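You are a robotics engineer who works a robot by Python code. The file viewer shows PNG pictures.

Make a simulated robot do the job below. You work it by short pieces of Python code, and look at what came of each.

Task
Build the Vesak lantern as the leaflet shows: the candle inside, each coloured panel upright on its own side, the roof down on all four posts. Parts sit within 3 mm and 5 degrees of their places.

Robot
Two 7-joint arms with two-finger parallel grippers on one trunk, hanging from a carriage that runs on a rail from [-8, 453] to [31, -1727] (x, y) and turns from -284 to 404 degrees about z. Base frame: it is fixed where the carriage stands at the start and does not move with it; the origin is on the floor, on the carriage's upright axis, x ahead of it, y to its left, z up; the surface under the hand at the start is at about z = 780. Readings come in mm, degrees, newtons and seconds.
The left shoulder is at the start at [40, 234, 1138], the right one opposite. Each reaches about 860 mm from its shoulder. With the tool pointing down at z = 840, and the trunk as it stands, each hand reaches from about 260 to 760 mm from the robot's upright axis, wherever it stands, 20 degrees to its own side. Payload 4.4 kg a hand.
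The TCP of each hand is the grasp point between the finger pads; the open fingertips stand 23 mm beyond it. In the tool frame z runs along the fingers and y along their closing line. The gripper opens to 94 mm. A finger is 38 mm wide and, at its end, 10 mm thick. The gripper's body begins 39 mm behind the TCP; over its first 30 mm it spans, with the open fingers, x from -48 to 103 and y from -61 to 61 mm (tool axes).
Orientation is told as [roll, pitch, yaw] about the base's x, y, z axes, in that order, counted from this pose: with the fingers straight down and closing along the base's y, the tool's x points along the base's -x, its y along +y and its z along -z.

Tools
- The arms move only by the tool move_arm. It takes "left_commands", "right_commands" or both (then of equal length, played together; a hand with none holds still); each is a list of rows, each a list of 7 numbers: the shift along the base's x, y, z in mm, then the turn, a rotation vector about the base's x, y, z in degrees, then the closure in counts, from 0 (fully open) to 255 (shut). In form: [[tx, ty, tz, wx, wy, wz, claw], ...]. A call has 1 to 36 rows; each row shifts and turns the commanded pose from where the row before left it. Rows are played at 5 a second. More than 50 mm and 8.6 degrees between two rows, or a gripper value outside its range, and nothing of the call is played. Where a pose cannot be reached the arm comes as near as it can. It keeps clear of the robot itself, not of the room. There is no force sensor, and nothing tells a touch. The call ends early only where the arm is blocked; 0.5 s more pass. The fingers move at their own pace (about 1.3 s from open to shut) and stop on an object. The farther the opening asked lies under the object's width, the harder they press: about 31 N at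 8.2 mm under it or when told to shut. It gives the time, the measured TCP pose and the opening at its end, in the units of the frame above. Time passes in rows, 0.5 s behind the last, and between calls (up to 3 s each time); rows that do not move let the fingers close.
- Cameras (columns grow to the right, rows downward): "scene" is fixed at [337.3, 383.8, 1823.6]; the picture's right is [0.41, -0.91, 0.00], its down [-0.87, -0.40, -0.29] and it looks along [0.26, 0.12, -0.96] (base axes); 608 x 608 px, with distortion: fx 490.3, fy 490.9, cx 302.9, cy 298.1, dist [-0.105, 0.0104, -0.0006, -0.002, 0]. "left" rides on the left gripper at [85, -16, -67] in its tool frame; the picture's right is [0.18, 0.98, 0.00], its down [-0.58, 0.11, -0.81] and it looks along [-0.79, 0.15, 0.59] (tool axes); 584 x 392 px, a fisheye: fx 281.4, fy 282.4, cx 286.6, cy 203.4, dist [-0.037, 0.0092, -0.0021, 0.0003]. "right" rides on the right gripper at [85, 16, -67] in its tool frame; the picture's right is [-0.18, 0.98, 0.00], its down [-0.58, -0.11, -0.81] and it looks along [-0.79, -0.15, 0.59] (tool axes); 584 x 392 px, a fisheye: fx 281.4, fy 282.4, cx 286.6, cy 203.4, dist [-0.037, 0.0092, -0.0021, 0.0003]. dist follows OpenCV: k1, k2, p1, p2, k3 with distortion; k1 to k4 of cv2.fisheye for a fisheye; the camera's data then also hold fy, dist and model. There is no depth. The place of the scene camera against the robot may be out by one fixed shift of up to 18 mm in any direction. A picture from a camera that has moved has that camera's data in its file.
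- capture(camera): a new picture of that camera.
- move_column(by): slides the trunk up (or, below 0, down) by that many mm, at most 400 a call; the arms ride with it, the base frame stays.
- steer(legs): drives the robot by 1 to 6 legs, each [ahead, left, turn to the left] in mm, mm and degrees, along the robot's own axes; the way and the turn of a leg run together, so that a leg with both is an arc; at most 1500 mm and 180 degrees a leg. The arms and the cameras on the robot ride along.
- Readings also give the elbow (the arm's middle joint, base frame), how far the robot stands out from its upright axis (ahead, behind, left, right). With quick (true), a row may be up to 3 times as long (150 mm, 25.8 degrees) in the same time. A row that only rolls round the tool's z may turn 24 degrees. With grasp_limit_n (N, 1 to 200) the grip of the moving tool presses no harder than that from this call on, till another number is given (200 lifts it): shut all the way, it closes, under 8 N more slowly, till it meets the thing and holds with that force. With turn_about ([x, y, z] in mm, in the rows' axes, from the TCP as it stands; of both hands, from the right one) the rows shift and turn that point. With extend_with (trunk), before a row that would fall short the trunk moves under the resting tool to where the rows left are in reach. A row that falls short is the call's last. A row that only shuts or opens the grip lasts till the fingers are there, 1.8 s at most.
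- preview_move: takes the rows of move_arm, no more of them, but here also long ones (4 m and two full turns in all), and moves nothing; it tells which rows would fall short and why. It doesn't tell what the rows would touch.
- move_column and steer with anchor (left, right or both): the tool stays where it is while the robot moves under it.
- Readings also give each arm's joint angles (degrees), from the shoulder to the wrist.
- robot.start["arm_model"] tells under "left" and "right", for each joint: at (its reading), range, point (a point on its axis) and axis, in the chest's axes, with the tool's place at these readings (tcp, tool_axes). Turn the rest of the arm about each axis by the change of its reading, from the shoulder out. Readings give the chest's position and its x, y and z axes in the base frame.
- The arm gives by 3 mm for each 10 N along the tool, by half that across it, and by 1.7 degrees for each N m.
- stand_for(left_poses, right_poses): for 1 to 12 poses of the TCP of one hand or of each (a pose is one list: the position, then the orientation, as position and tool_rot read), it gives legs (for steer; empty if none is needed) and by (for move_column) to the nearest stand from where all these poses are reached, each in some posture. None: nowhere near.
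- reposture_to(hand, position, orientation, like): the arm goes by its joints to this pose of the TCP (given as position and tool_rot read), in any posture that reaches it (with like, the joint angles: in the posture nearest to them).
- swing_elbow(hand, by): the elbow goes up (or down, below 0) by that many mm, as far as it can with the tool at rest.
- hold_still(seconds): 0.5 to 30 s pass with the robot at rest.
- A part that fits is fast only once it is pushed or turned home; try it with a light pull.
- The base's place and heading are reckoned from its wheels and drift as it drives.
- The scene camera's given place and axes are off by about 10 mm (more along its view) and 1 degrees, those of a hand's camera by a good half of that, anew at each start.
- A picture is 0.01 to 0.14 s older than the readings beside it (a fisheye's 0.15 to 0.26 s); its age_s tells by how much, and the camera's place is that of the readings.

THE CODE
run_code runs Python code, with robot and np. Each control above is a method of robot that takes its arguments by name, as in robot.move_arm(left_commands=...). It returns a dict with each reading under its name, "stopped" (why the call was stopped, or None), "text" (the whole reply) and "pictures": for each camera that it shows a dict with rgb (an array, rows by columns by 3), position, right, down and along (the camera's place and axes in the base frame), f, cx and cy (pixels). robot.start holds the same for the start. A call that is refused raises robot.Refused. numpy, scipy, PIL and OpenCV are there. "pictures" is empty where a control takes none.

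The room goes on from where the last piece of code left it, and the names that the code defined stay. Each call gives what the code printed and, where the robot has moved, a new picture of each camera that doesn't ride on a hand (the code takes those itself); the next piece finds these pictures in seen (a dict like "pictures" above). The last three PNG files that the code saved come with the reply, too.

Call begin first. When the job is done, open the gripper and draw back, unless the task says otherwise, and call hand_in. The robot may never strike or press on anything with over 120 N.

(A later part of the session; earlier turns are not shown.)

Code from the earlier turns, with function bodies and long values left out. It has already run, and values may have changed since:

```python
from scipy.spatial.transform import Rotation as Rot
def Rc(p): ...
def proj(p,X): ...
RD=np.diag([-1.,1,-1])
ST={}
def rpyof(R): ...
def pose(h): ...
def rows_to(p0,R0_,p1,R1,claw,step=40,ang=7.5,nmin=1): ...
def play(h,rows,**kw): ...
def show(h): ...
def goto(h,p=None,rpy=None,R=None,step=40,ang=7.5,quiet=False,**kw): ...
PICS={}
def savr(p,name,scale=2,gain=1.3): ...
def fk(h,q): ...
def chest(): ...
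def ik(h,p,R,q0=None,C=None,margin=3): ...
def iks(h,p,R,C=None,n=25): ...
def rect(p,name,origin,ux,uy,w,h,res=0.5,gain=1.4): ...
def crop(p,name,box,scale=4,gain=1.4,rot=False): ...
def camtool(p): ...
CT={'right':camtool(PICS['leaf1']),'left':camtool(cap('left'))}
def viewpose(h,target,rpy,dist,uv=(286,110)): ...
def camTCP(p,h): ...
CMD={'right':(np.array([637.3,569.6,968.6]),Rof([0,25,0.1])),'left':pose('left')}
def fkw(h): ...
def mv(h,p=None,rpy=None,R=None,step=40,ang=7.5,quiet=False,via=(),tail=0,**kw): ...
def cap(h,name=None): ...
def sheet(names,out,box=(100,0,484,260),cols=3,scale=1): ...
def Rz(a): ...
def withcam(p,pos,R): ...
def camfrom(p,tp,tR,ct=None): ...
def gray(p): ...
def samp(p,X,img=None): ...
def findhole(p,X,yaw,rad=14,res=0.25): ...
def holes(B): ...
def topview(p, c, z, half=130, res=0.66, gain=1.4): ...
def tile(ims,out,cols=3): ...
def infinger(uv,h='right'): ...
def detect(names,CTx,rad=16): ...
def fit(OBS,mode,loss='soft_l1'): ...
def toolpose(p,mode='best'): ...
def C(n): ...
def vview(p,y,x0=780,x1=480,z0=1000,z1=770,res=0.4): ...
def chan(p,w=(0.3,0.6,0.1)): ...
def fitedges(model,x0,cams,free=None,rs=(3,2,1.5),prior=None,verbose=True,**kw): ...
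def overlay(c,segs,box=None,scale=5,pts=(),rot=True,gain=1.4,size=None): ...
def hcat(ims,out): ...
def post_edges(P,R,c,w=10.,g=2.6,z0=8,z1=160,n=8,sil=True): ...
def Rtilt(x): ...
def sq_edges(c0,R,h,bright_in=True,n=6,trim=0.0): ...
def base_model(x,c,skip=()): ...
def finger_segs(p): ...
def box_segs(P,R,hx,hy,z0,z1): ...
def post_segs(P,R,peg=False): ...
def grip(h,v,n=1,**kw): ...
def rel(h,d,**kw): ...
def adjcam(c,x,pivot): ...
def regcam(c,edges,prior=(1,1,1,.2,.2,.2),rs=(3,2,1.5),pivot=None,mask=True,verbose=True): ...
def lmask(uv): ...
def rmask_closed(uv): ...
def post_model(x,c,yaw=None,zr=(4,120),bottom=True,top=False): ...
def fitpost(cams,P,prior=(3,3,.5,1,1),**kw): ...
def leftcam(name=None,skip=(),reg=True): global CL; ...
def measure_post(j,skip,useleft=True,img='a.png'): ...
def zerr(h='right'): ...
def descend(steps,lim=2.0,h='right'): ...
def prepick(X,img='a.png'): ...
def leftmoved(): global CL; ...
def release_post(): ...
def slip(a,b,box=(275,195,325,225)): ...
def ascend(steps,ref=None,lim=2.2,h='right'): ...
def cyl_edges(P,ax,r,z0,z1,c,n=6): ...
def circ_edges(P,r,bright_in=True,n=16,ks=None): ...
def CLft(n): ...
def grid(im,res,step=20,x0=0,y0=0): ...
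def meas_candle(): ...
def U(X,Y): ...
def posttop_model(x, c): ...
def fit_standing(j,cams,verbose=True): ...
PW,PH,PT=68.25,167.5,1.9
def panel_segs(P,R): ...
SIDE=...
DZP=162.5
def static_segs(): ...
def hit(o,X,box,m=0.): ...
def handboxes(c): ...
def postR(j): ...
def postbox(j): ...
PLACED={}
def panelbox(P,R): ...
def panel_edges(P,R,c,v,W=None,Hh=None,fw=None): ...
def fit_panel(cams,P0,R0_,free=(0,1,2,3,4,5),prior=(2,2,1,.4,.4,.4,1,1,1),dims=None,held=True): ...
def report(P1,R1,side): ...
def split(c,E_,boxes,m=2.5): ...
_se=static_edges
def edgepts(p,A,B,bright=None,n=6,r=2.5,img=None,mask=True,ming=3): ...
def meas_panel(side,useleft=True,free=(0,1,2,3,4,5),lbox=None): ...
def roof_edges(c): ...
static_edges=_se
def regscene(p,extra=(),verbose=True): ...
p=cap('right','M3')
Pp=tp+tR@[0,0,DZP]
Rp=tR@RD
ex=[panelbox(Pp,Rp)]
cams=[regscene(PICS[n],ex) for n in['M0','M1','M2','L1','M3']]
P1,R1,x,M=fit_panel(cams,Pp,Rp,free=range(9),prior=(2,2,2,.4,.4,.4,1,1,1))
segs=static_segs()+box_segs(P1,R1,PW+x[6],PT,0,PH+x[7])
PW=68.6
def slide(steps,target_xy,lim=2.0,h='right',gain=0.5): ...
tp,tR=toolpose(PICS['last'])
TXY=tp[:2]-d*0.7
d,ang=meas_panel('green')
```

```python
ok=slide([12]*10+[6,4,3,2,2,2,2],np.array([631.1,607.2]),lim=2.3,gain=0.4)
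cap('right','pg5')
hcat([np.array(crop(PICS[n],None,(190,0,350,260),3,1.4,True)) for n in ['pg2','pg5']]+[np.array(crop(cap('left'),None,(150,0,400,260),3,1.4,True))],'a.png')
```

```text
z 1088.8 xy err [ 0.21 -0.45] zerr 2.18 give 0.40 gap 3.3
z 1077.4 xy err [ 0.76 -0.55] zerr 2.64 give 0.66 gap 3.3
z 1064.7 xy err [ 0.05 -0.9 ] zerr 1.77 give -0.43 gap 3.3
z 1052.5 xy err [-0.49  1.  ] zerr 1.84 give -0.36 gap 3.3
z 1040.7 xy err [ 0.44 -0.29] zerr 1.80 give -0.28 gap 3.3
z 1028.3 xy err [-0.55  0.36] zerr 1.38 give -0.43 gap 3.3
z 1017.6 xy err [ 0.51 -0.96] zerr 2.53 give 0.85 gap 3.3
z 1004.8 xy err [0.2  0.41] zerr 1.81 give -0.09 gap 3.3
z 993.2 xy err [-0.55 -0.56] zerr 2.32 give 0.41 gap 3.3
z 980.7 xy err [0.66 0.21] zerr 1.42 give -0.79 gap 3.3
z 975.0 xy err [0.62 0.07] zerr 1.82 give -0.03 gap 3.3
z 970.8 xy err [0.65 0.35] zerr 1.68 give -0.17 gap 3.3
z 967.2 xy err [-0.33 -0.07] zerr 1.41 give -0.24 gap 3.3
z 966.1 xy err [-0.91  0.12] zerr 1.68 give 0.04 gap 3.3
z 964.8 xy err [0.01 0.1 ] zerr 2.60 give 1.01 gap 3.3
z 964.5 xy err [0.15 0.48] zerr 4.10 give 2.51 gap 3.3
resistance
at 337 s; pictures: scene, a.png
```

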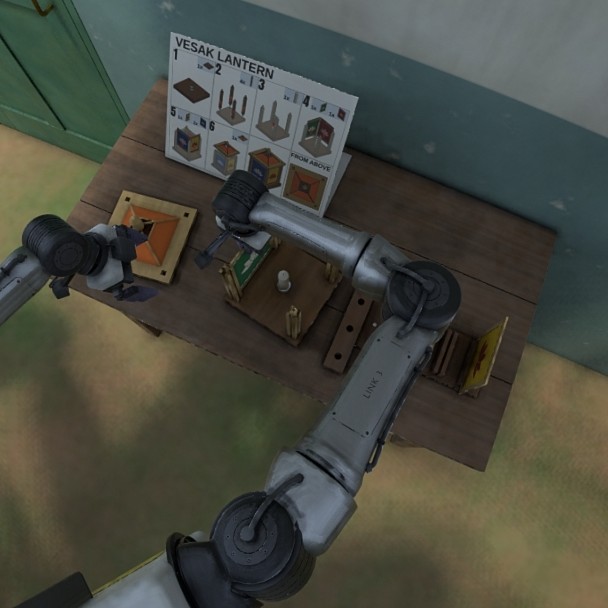

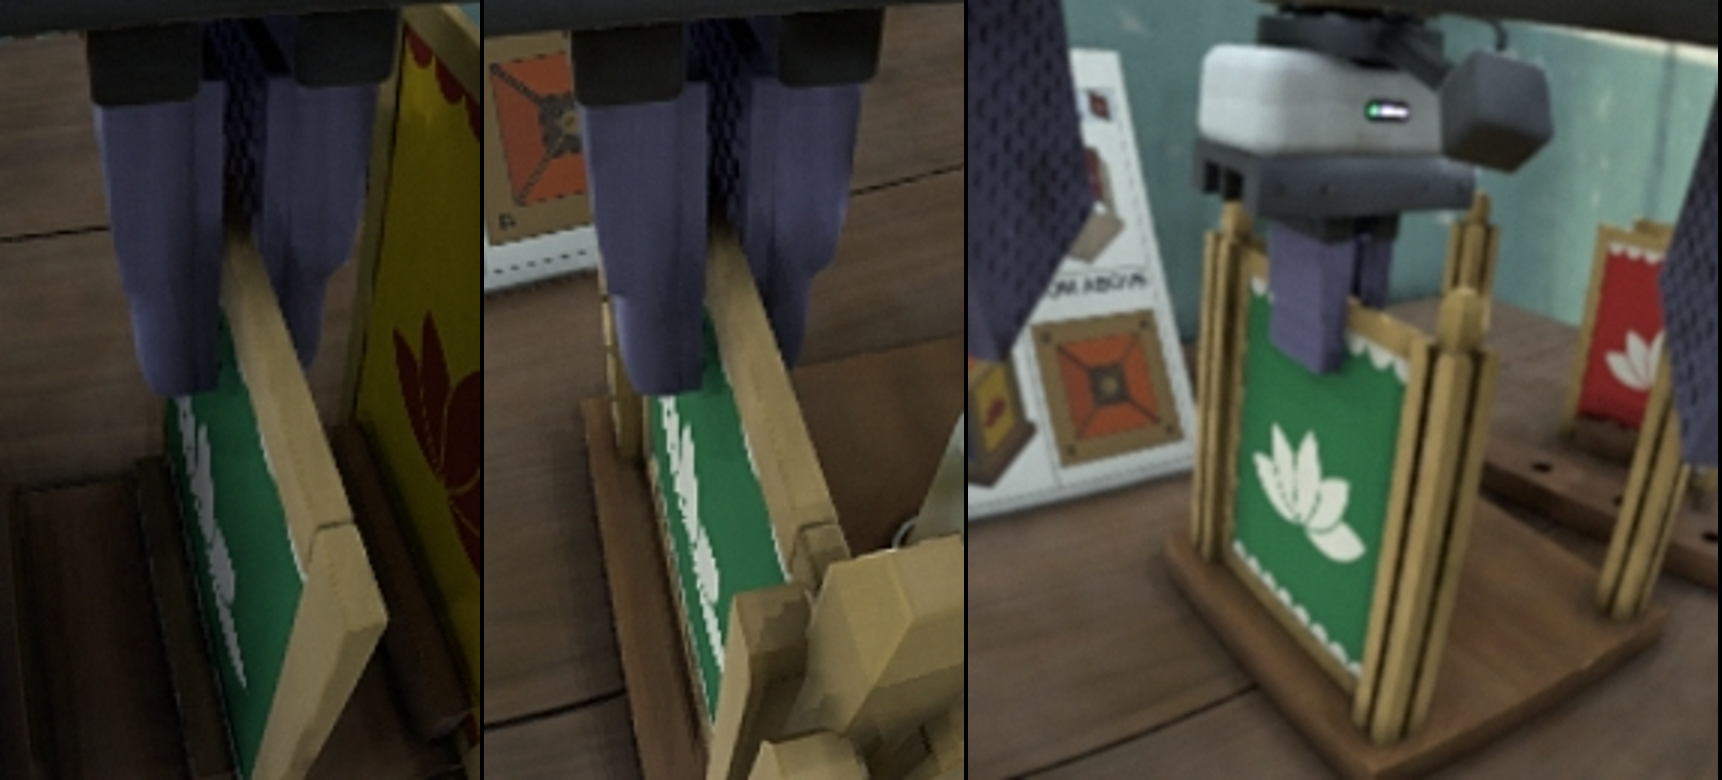

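```python
def release_panel(side):
    rel('right',[0,0,2.5],step=3,quiet=True); grip('right',170,3); rel('right',[0,0,20],step=10,quiet=True); rel('right',[0,0,1050-CMD['right'][0][2]],step=25,quiet=True)
    P,yw=SIDE[side]; PLACED[side]=(P.copy(),Rz(yw))
release_panel('green')
cap('right','done_g')
mv('right',[632.7,279.3,1050],[0,0.2,0.45],quiet=True)
mv('right',[632.7,279.3,1000],step=20,tail=2)
def prepanel(P,lean):
    p=cap('right','pre'); c=C(p); tp,tR=toolpose(p); print(tp,rpyof(tR))
    R0_=Rtilt([lean,0,0.75]); P=np.array(P,float); X=lambda x,a,b,z:P+[x[0],x[1],0]+Rtilt([lean,0,0.75+x[2]])@np.array([a,b,z])
    s=np.sign(R0_[:,1]@(c['position']-P-R0_@[0,0,PH]))
    def model(x,c):
        return [(X(x,-PW+3,-s*PT,PH),X(x,PW-3,-s*PT,PH),None,10),(X(x,PW,-1.2,PH),X(x,PW,1.2,PH),None,1),(X(x,PW,-1.2,PH),X(x,PW,1.2,PH),None,1)]
    x,M=fitedges(model,[0,0,0],[c],prior=(2,2,.5),rs=(5,3,2),mask=False)
    Pn=P+[x[0],x[1],0]; print('panel bottom',Pn,'tool-cmd',tp-CMD['right'][0])
    hcat([overlay(c,finger_segs(p)+panel_segs(Pn,Rtilt([lean,0,0.75+x[2]])),box=(190,0,400,260),scale=4,pts=[m[3] for m in M])],'a.png'); return Pn
prepanel([632.7,280.2,787.3],2.1)
```

```text
gap 31.1 err [-1.81  3.54  2.7 ] fkerr [0.17 2.44 1.53]
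right cmd [ 632.7  279.3 1000. ] [0.   0.2  0.45] err [-1.2  2.7  1.3] [ 0.1   0.   -0.05] fkerr [-1.04  1.33  1.4 ] gap 31.1 elbz 1295.1
[ 632.    280.96 1001.29] [0.04 0.19 0.37]
fit [-0.29  0.31  0.22] n 12 mad 0.06
panel bottom [632.41 280.51 787.3 ] tool-cmd [-0.7   1.66  1.29]
at 345 s; pictures: scene, a.png
```

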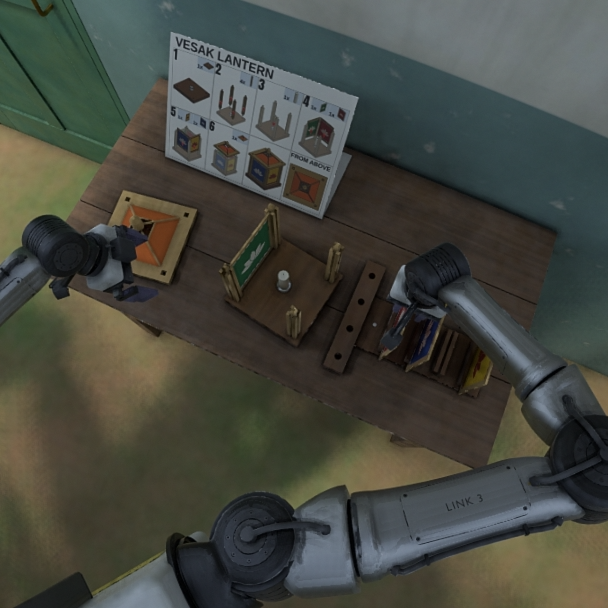

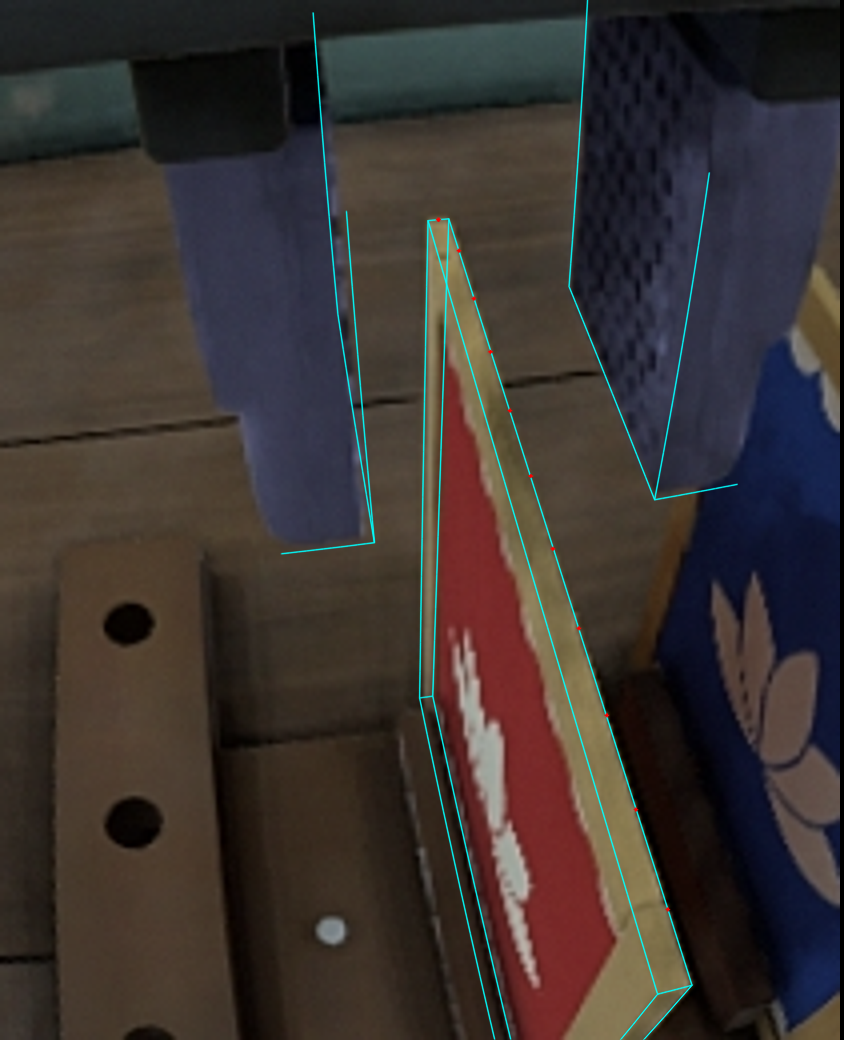

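```python
CMD['right']=(CMD['right'][0]+[-0.6,1.6,1.5],CMD['right'][1])
mv('right',[632.6,279.4,949.8],[0,0.1,0.7],step=15,tail=2)
cap('right','pr1')
grip('right',255,4); p=cap('right','pr2'); print(toolpose(p)[0],rpyof(toolpose(p)[1])); DZP=toolpose(p)[0][2]-787.0
ok=ascend([3,4,5,8,10])
cap('right','pr3')
hcat([np.array(crop(PICS[n],None,(190,0,350,260),3,1.4,True)) for n in ['pg2','pr2','pr3']],'a.png')
```

```text
right cmd [632.6 279.4 949.8] [0.  0.1 0.7] err [ 0.3  0.3 -1. ] [-0.   0.1  0.1] fkerr [ 0.59  1.36 -0.57] gap 31.1 elbz 1280.8
gap 3.1 err [ 0.2  0.3 -1.2] fkerr [ 0.49  1.36 -0.57]
[633.04 279.64 948.7 ] [-0.03  0.25  0.85]
z 952.8 mean [0.94 0.45 1.65] fk [-0.02 -0.29  0.46] gap 3.1 
z 956.8 mean [0.04 0.06 1.91] fk [-0.23 -0.22  1.03] gap 3.1 
z 961.8 mean [-0.22 -0.32  2.32] fk [-0.64 -0.65  1.11] gap 3.1 
z 969.8 mean [ 0.35 -0.87  0.85] fk [ 0.18 -1.18  0.35] gap 3.1 
z 979.8 mean [-0.99  0.99  1.07] fk [-1.42  0.31  0.22] gap 3.1
at 352 s; pictures: scene, a.png
```

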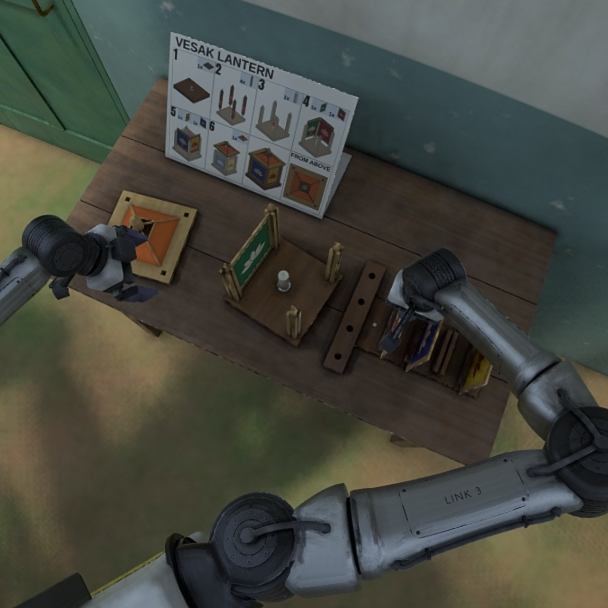

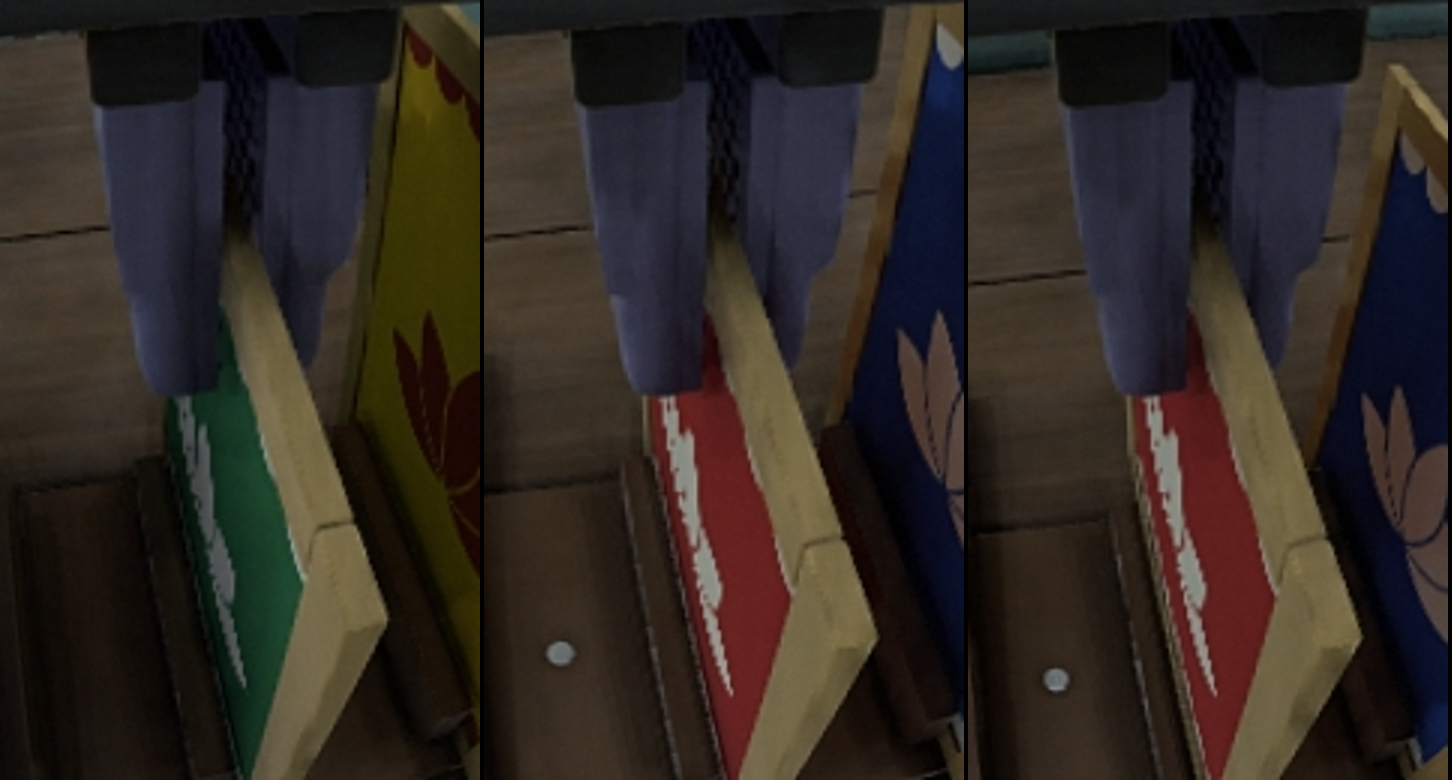

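```python
DZP=162.5
rel('right',[0,0,1187-CMD['right'][0][2]],step=30,quiet=True)
Pc,yw=SIDE['red']
mv('left',[420,660,1040],[0,-30,-25],quiet=True)
mv('left',[440,570,1030],[0,-30,-15],quiet=True)
mv('right',[Pc[0],Pc[1],1187],[0,0,yw],step=30,quiet=True); show('right')
mv('right',[Pc[0]-0.5,Pc[1]-1.5,1160],step=10,tail=2)
d,ang=meas_panel('red')
```

```text
right [ 692.6  524.5 1187.1] [  0.   -0.1 -97.8] gap 3.1 q [ 67.6  74.5 -43.5  93.5 -94.9 115.1 -10.6] elb [ 569.9  254.5 1213.9]
right cmd [ 694.12  522.08 1160.  ] [  0.     0.   -98.08] err [-2.42  1.62 -0.4 ] [-0.11 -0.09  0.08] fkerr [-1.15  0.87 -0.48] gap 3.1 elbz 1214.9
reg right [-0.92 -1.14 -1.08] [ 0.06 -0.   -0.01]
reg left [-1.27 -0.94 -0.38] [0.06 0.19 0.08]
kinematic: bottom z 996.8 along 0.28 across -1.98 rot(along,across,z) [ 0.09 -0.05  0.09]
fit [ 0.18  1.67 -0.59 -0.03  0.31 -0.01  0.    0.    0.  ] n 26 mad 0.22
vision:    bottom z 996.2 along -1.40 across -2.04 rot(along,across,z) [0.06 0.26 0.08]
at 361 s; pictures: scene, a.png
```

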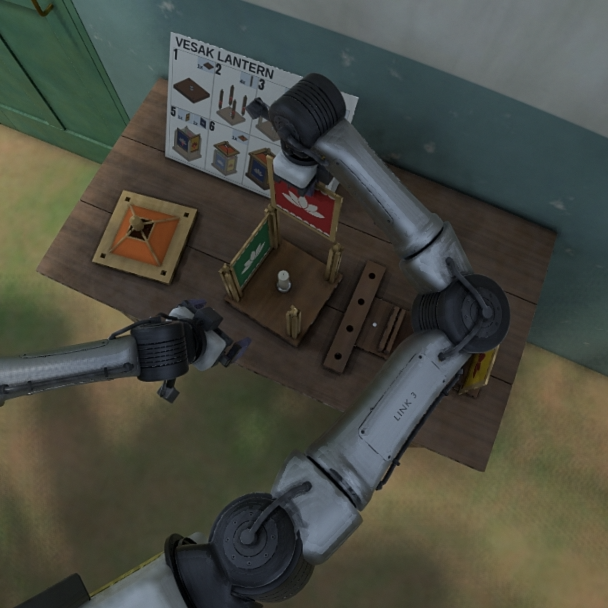

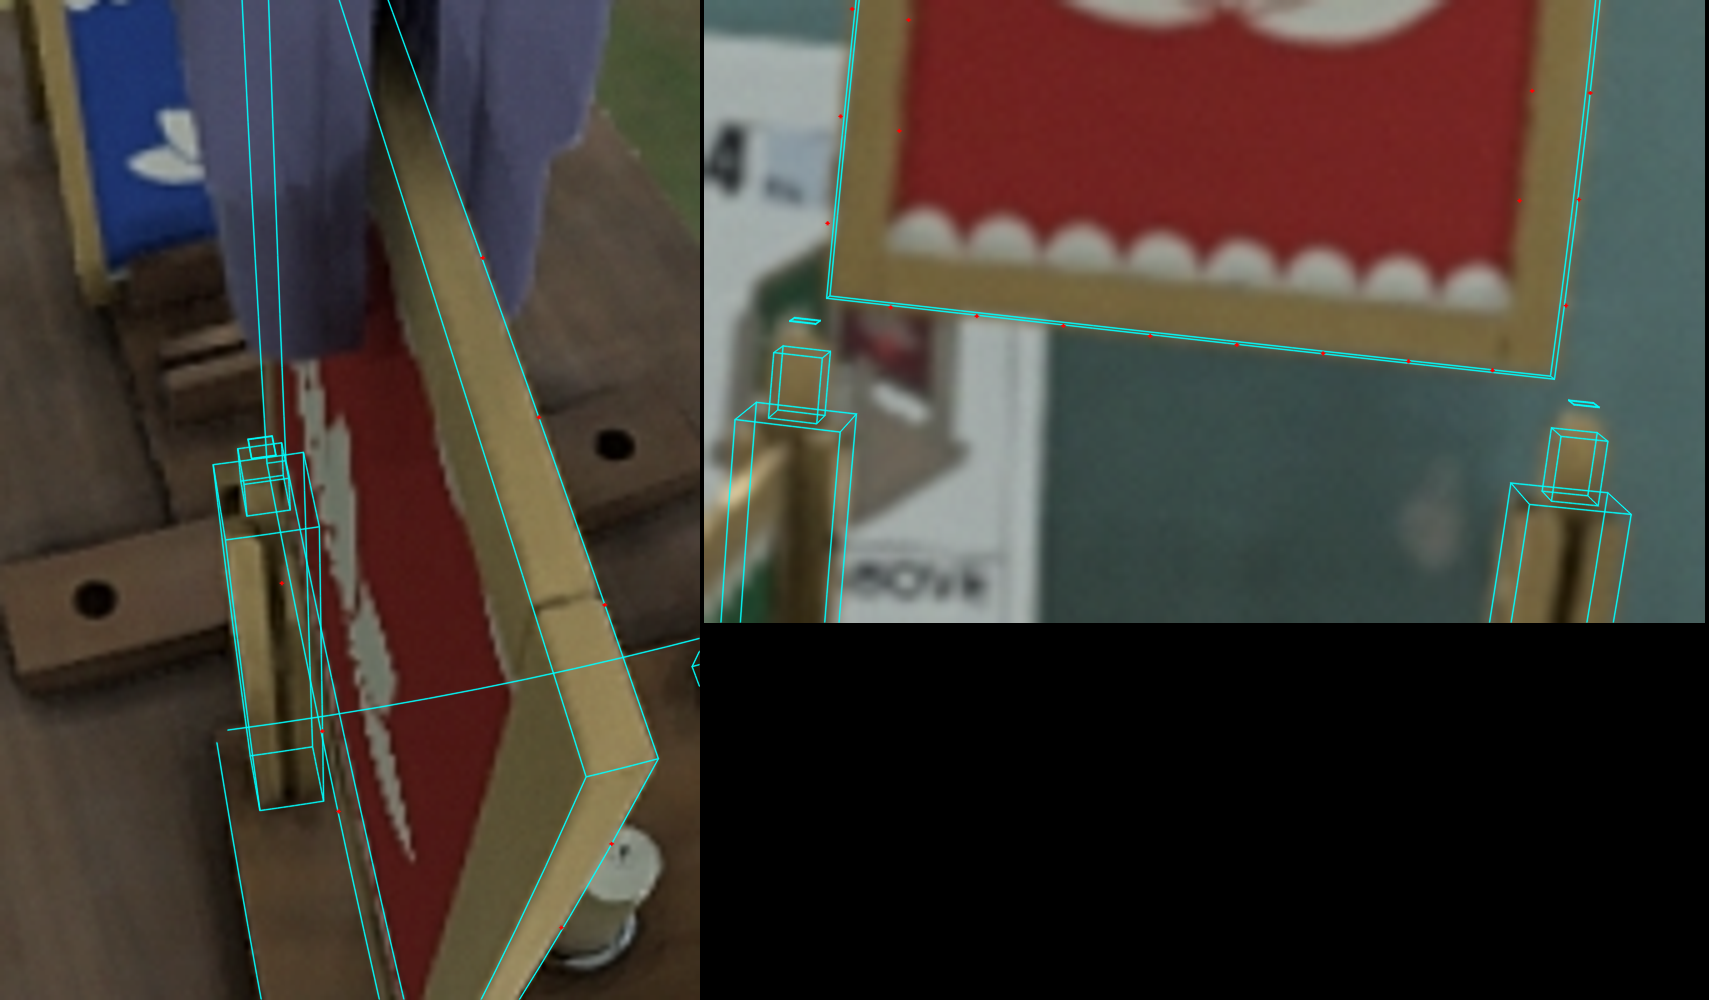

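```python
rel('right',[-d[0],-d[1],-3],step=3,tail=1,quiet=True)
d,ang=meas_panel('red')
rel('right',[-d[0]*.7,-d[1]*.7,0],quiet=True)
descend([5,5,5],lim=1.8)
d,ang=meas_panel('red')
```

```text
reg right [-1.42 -1.18 -0.69] [ 0.02 -0.04  0.  ]
reg left [-0.99 -0.91 -0.49] [0.06 0.19 0.08]
kinematic: bottom z 994.5 along 1.42 across 1.34 rot(along,across,z) [ 0.   -0.1   0.03]
fit [-2.19  1.91 -0.71 -0.61  0.43 -0.17  0.    0.    0.  ] n 26 mad 0.21
vision:    bottom z 993.8 along -0.17 across -1.09 rot(along,across,z) [-0.61  0.33 -0.14]
start [ 696.68  520.19 1157.  ] [-0.66  1.81  0.05] [-0.38  1.    0.19]
z 1152.0 mean [ 0.35 -1.08  0.43] fk [ 0.27 -0.26  0.73] gap 3.1
z 1147.0 mean [ 0.36 -0.62  0.36] fk [ 0.08 -0.21  0.81] gap 3.1
z 1142.0 mean [-0.07 -1.09  0.42] fk [ 0.02 -0.44  0.17] gap 3.1
reg right [-0.68 -0.18 -0.4 ] [ 0.07 -0.02 -0.02]
reg left [-0.9  -0.86 -0.47] [0.07 0.2  0.08]
kinematic: bottom z 979.9 along 2.52 across 1.58 rot(along,across,z) [ 0.04 -0.13  0.05]
fit [ 0.94  2.46 -0.33  0.13  0.32  0.2   0.    0.    0.  ] n 27 mad 0.23
vision:    bottom z 979.6 along -0.05 across 2.17 rot(along,across,z) [0.18 0.2  0.25]
at 364 s; pictures: scene, a.png
```

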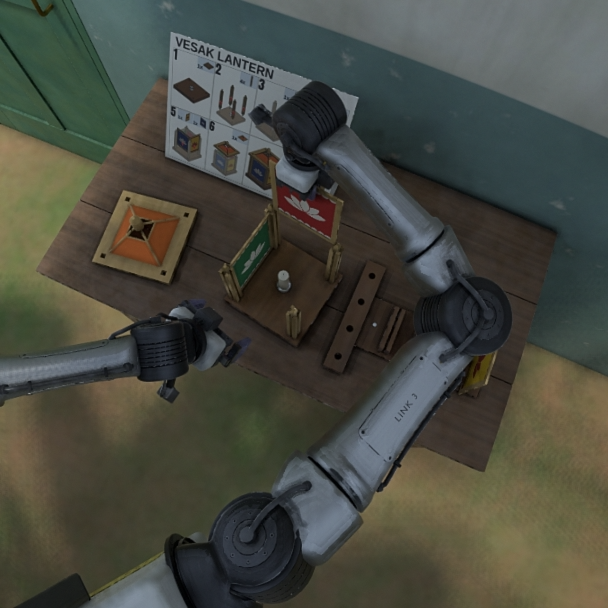

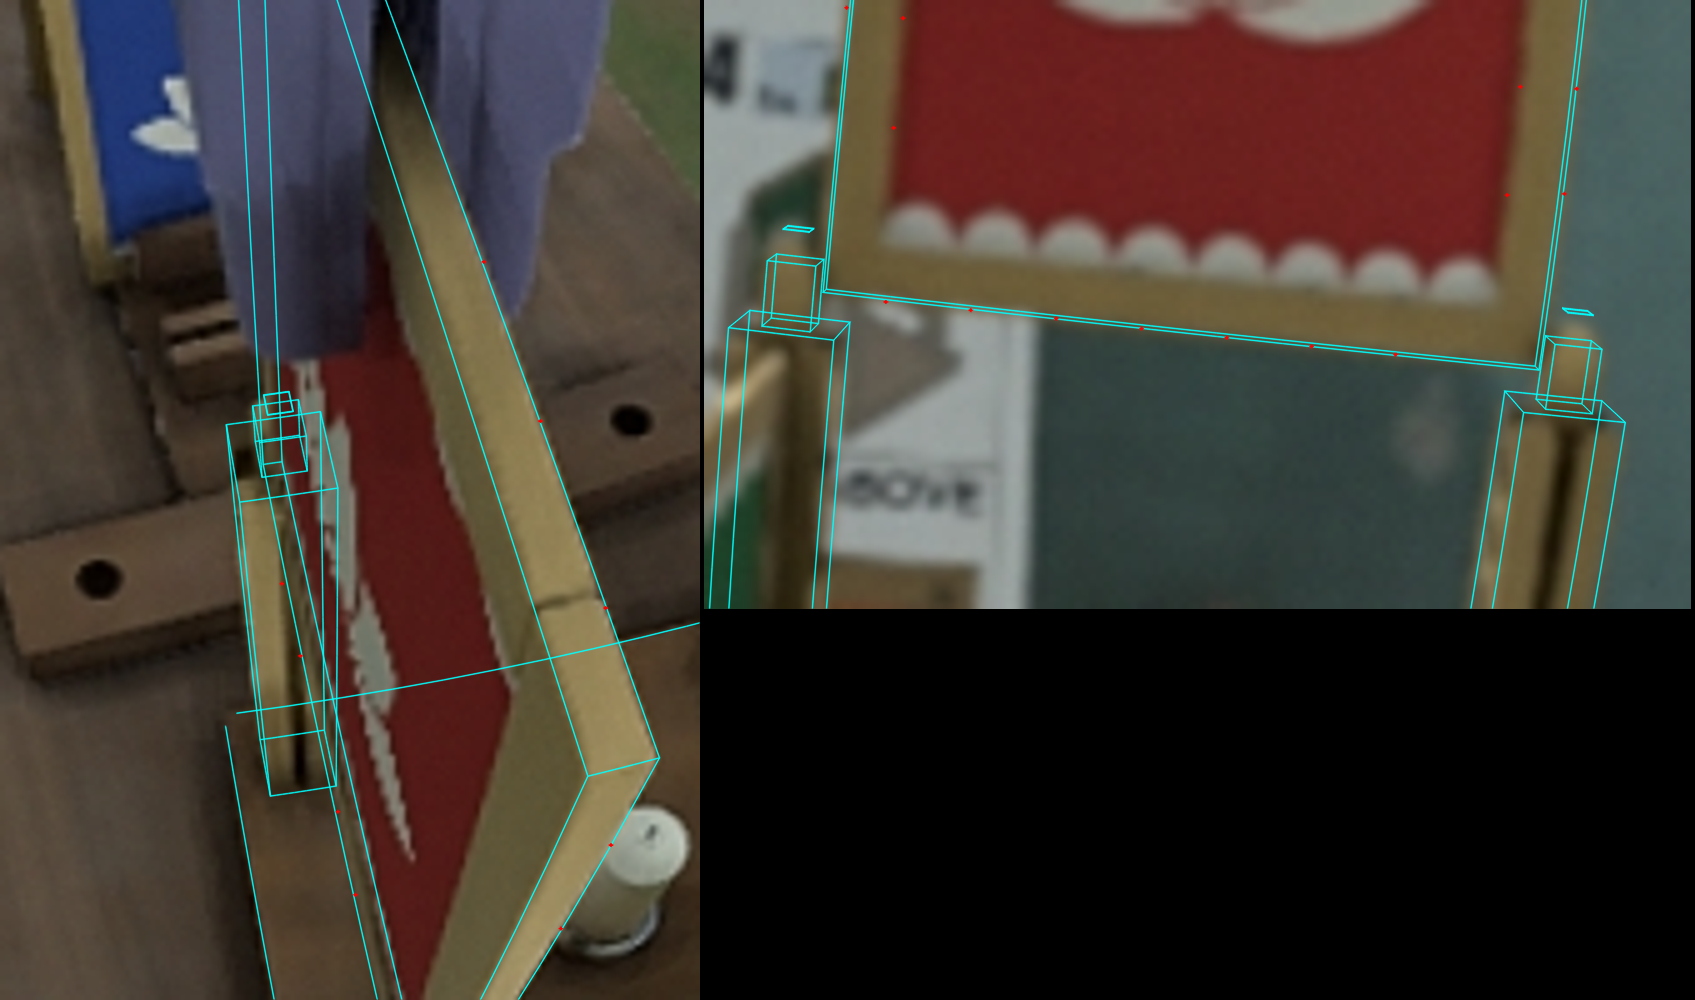

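```python
def tool_of(c):
    t,Rt=CT[c['cam']]; R=Rc(c)@Rt.T; return np.array(c['position'])-R@t,R
keep=dict(PLACED); PLACED.clear()
tp,tR=toolpose(PICS['M3']); Pp=tp+tR@[0,0,162.5]; ex=[panelbox(Pp,tR@RD)]
cams=[regscene(PICS[n],ex,False) for n in['M0','M1','M2','L1','M3']]
P1,R1,x,M=fit_panel(cams[:4],Pp,tR@RD,prior=(2,2,2,.4,.4,.4,1,1,1)); tp,tR=tool_of(cams[4]); print('green in tool',tR.T@(P1-tp),Rot.from_matrix((tR@RD).T@R1).as_rotvec(degrees=True))
PLACED.update(keep)
_pe=panel_edges
def panel_edges(P,R,c,v,W=None,Hh=None,fw=None):
    E_=_pe(P,R,c,v,W,Hh,fw)
    return E_ if c['cam']=='left' else E_[:-2]+E_[-1:]
YOFF=0.6
def meas_panel(side,useleft=True):
    p=cap('right','last'); tp,tR=toolpose(p); ex=[panelbox(tp+tR@[0,0,DZP],tR@RD)]
    cams=[regscene(p,ex)]
    print('kinematic:',end=' '); report(tp+tR@[0,YOFF,DZP],tR@RD,side)
    tp,tR=tool_of(cams[0]); Pp=tp+tR@[0,YOFF,DZP]; Rp=tR@RD
    print('registered:',end=' '); report(Pp,Rp,side)
    if useleft: cams.append(regscene(cap('left','lastl'),ex))
    # along-panel shift, height and pitch only
    un=Rp[:,0]; pr=np.abs(un[:2])*2+0.15
    P1,R1,x,M=fit_panel(cams,Pp,Rp,prior=(pr[0],pr[1],.7,.04,.3,.05,1,1,1)); print('vision:   ',end=' '); d,ang=report(P1,R1,side)
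    segs=static_segs()+panel_segs(P1,R1); ims=[overlay(cams[0],segs,box=(210,0,350,200),scale=4,pts=[m[3] for m in M if m[0]==0])]
    if useleft:
        u=proj(cams[1],[P1+R1@[s_*85,0,z] for s_ in(1,-1) for z in(-40,50)]); lo=u.min(0).astype(int)-4;hi=u.max(0).astype(int)+4
        sc=int(min(800/(hi[1]-lo[1]),1000/(hi[0]-lo[0]))); ims.append(overlay(cams[1],segs,box=(*lo,*hi),scale=sc,pts=[m[3] for m in M if m[0]==1]))
    hcat(ims,'a.png'); return d,ang
d,ang=meas_panel('red')
```

```text
fit [-0.44  0.73 -0.45  0.33  0.35 -0.03  0.    0.    0.  ] n 85 mad 0.18
green in tool [  1.12   1.22 162.18] [ 0.21  0.42 -0.02]
reg right [-0.68 -0.19 -0.39] [ 0.07 -0.02 -0.03]
kinematic: bottom z 979.9 along 2.52 across 2.18 rot(along,across,z) [ 0.04 -0.13  0.05]
registered: bottom z 979.4 along 2.50 across 1.54 rot(along,across,z) [ 0.06 -0.06  0.02]
reg left [-0.87 -0.82 -0.46] [0.07 0.21 0.07]
fit [ 0.46  2.57  0.22  0.    0.26 -0.    0.    0.    0.  ] n 23 mad 0.14
vision:    bottom z 979.6 along -0.11 across 1.64 rot(along,across,z) [0.06 0.2  0.02]
at 364 s; pictures: a.png
```

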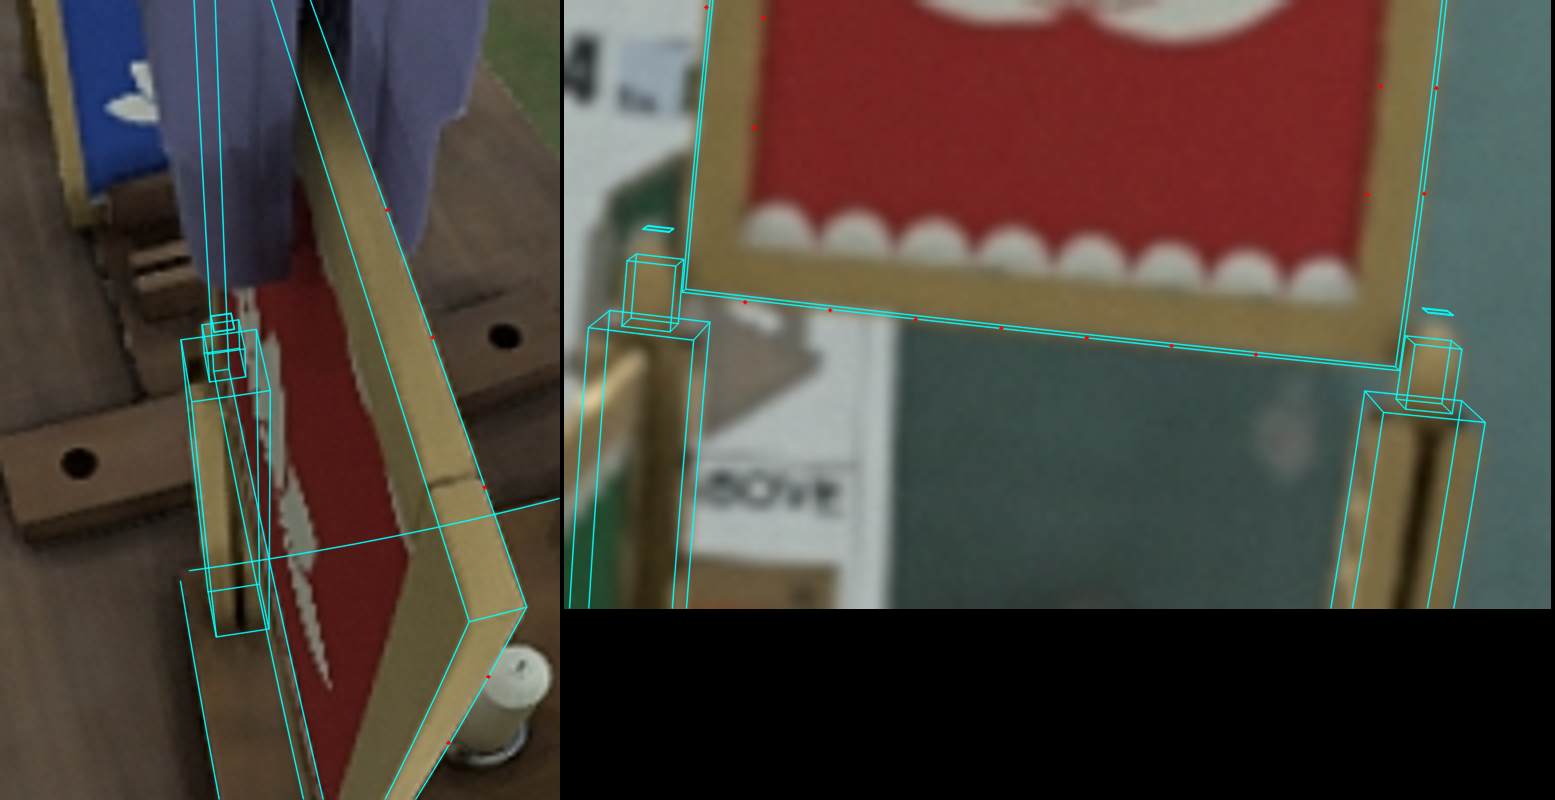

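```python
YOFF=1.0
rel('right',[-2.1,0.3,-1],step=3,tail=2,quiet=True)
d,ang=meas_panel('red')
```

```text
reg right [-1.57 -0.54 -0.55] [ 0.05 -0.    0.01]
kinematic: bottom z 978.7 along 2.26 across 1.02 rot(along,across,z) [ 0.08 -0.09  0.05]
registered: bottom z 978.1 along 2.80 across -0.47 rot(along,across,z) [ 0.08 -0.04  0.05]
reg left [-0.92 -0.94 -0.43] [0.07 0.21 0.09]
fit [ 0.13  2.76  0.26  0.01  0.3  -0.    0.    0.    0.  ] n 23 mad 0.18
vision:    bottom z 978.4 along 0.05 across -0.73 rot(along,across,z) [0.08 0.27 0.05]
at 365 s; pictures: scene, a.png
```

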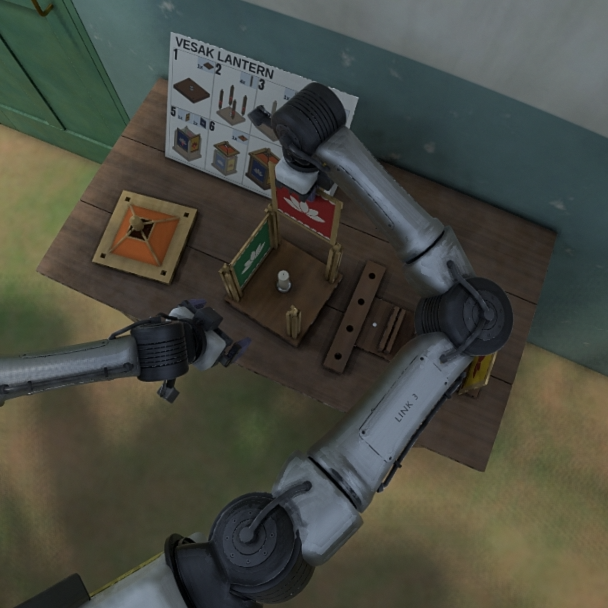

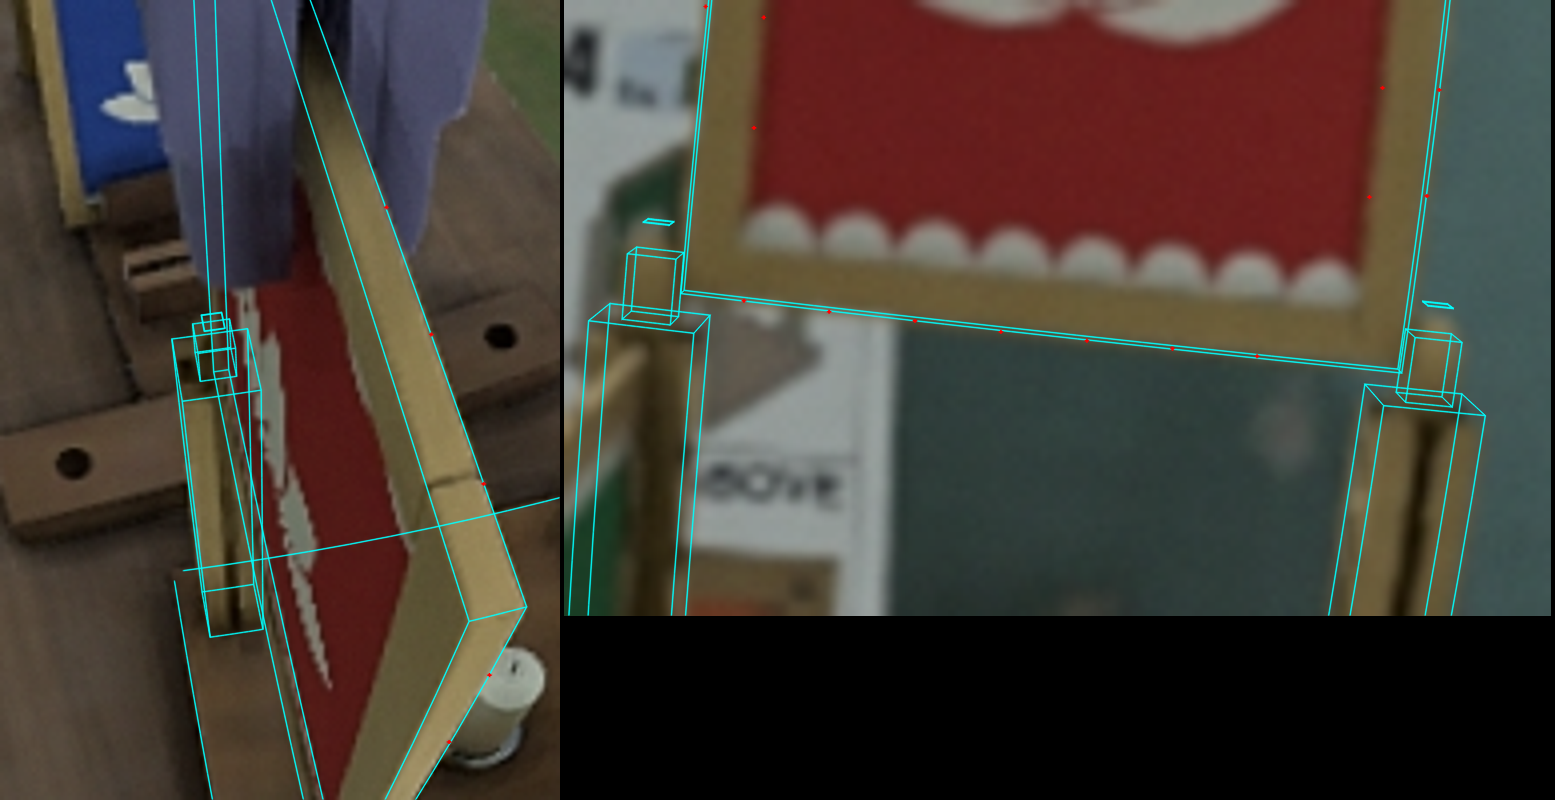

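```python
def target_xy(d,regoff):
    c=regscene(PICS['last'],[panelbox(CMD['right'][0]-[0,0,DZP],CMD['right'][1]@RD)],False); return tool_of(c)[0][:2]-d-np.array(regoff)
TXY=target_xy(d,(-1.0,-0.5)); print(TXY,SIDE['red'][0])
rel('right',[0.4,0,0],quiet=True)
ok=slide([4,4,4,4,6,8,10],TXY,gain=0.35)
if ok: ok=slide([12]*10+[6,4,3,2,2,2,2,2],TXY+[0,0.3],lim=2.3,gain=0.35)
cap('right','pr5')
hcat([np.array(crop(PICS[n],None,(190,0,350,260),3,1.4,True)) for n in ['pr2','pr5']]+[np.array(crop(cap('left'),None,(150,0,400,260),3,1.4,True))],'a.png')
```

```text
[694.55 521.19] [694.62 523.58 801.38]
z 1137.3 xy err [-1.15 -0.67] zerr 0.23 give 0.28 gap 3.1
z 1133.4 xy err [0.47 0.44] zerr 0.53 give 0.44 gap 3.1
z 1129.6 xy err [0.57 0.19] zerr 0.74 give 0.50 gap 3.1
z 1125.0 xy err [-0.26 -0.55] zerr 0.48 give -0.02 gap 3.1
z 1119.5 xy err [-0.22 -0.29] zerr 0.44 give -0.14 gap 3.1
z 1111.6 xy err [-0.81  0.49] zerr 0.85 give 0.30 gap 3.1
z 1102.0 xy err [-0.37 -0.98] zerr 1.00 give 0.41 gap 3.1
z 1090.1 xy err [0.84 0.13] zerr 0.98 give -0.02 gap 3.1
z 1078.1 xy err [ 0.08 -0.64] zerr 0.98 give -0.01 gap 3.1
z 1065.7 xy err [-0.93  0.86] zerr 0.60 give -0.38 gap 3.1
z 1052.4 xy err [0.22 0.08] zerr -0.36 give -1.22 gap 3.1
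z 1041.5 xy err [ 0.25 -0.08] zerr 0.62 give 0.21 gap 3.1
z 1028.9 xy err [0.57 0.57] zerr 0.02 give -0.26 gap 3.1
z 1016.8 xy err [-0.22  0.26] zerr 0.02 give -0.07 gap 3.1
z 1005.4 xy err [0.47 0.53] zerr 0.49 give 0.27 gap 3.1
z 993.5 xy err [ 0.25 -0.07] zerr 0.71 give 0.53 gap 3.1
z 981.2 xy err [0.05 0.18] zerr -0.14 give -0.55 gap 3.1
z 975.3 xy err [0.36 0.44] zerr 0.40 give 0.04 gap 3.1
z 970.8 xy err [0.84 0.19] zerr 0.17 give -0.15 gap 3.1
z 967.8 xy err [-0.55 -0.09] zerr -0.04 give -0.18 gap 3.1
z 966.0 xy err [-0.29 -0.21] zerr 0.13 give -0.05 gap 3.1
z 964.4 xy err [ 0.12 -0.63] zerr 0.60 give 0.51 gap 3.1
z 964.2 xy err [-0.2  -0.77] zerr 1.96 give 1.73 gap 3.1
z 963.9 xy err [ 0.03 -0.14] zerr 3.93 give 3.70 gap 3.1
resistance
at 387 s; pictures: scene, a.png
```

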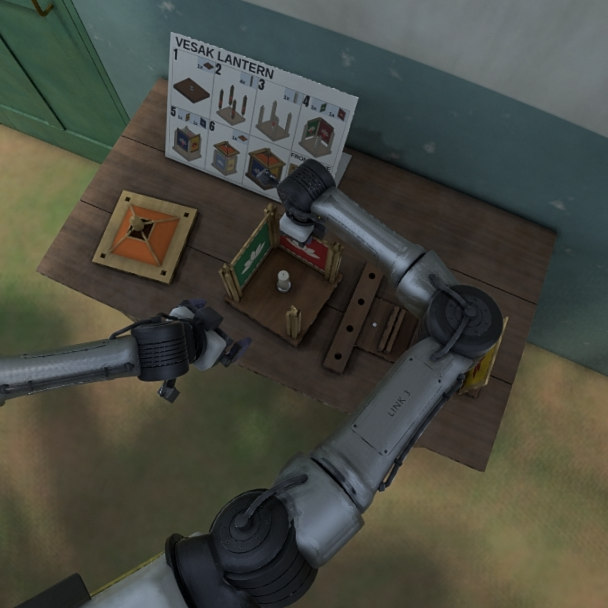

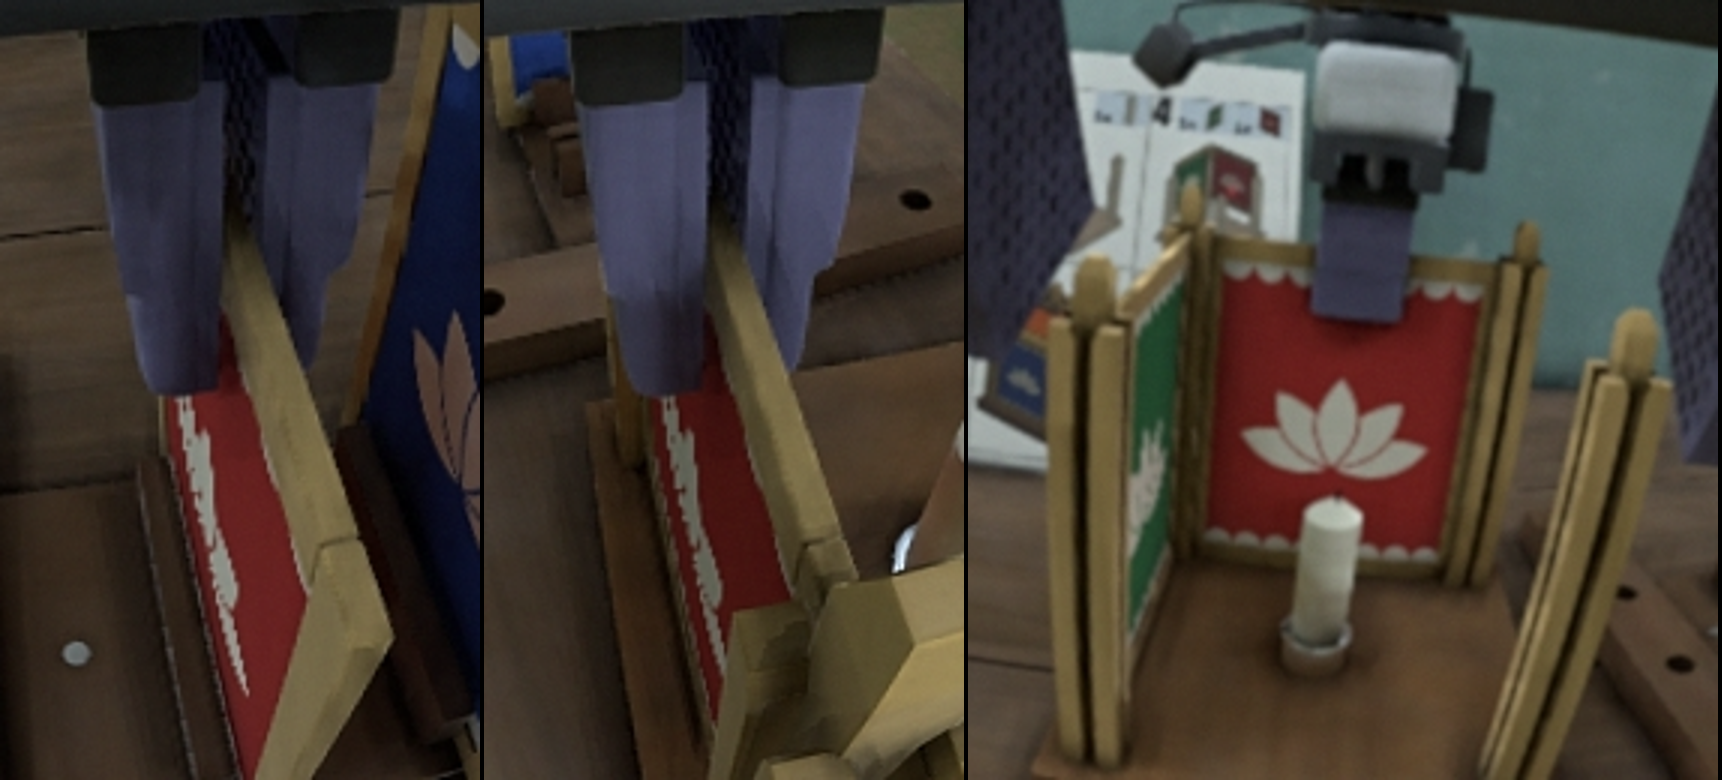

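```python
release_panel('red')
mv('right',[660,350,1050],[0,0,-45],quiet=True)
mv('right',[634.8,92.5,1050],[0,0.1,0.6],quiet=True)
mv('right',[634.8,92.5,1000],step=20,tail=2); show('right')
Pn=prepanel([634.8,92.3,787.3],-1.9)
```

```text
gap 31.2 err [-1.91  1.67  0.7 ] fkerr [-0.87  1.65  0.38]
right cmd [ 634.8   92.5 1000. ] [0.  0.1 0.6] err [-0.1  0.9  0.8] [-0.3 -0.   0.1] fkerr [-0.7   2.19  0.08] gap 31.2 elbz 1332.3
right [ 634.7   93.4 1000.8] [-0.3  0.1  0.7] gap 31.2 q [  62.8  128.3  -99.3   99.   -76.3   57.6 -159.4] elb [ 365.5   20.8 1332.3]
[ 634.64   93.31 1000.14] [-0.18  0.05  0.68]
fit [ 1.88 -0.05  0.1 ] n 12 mad 0.09
panel bottom [636.68  92.25 787.3 ] tool-cmd [-0.16  0.81  0.14]
at 396 s; pictures: scene, a.png
```

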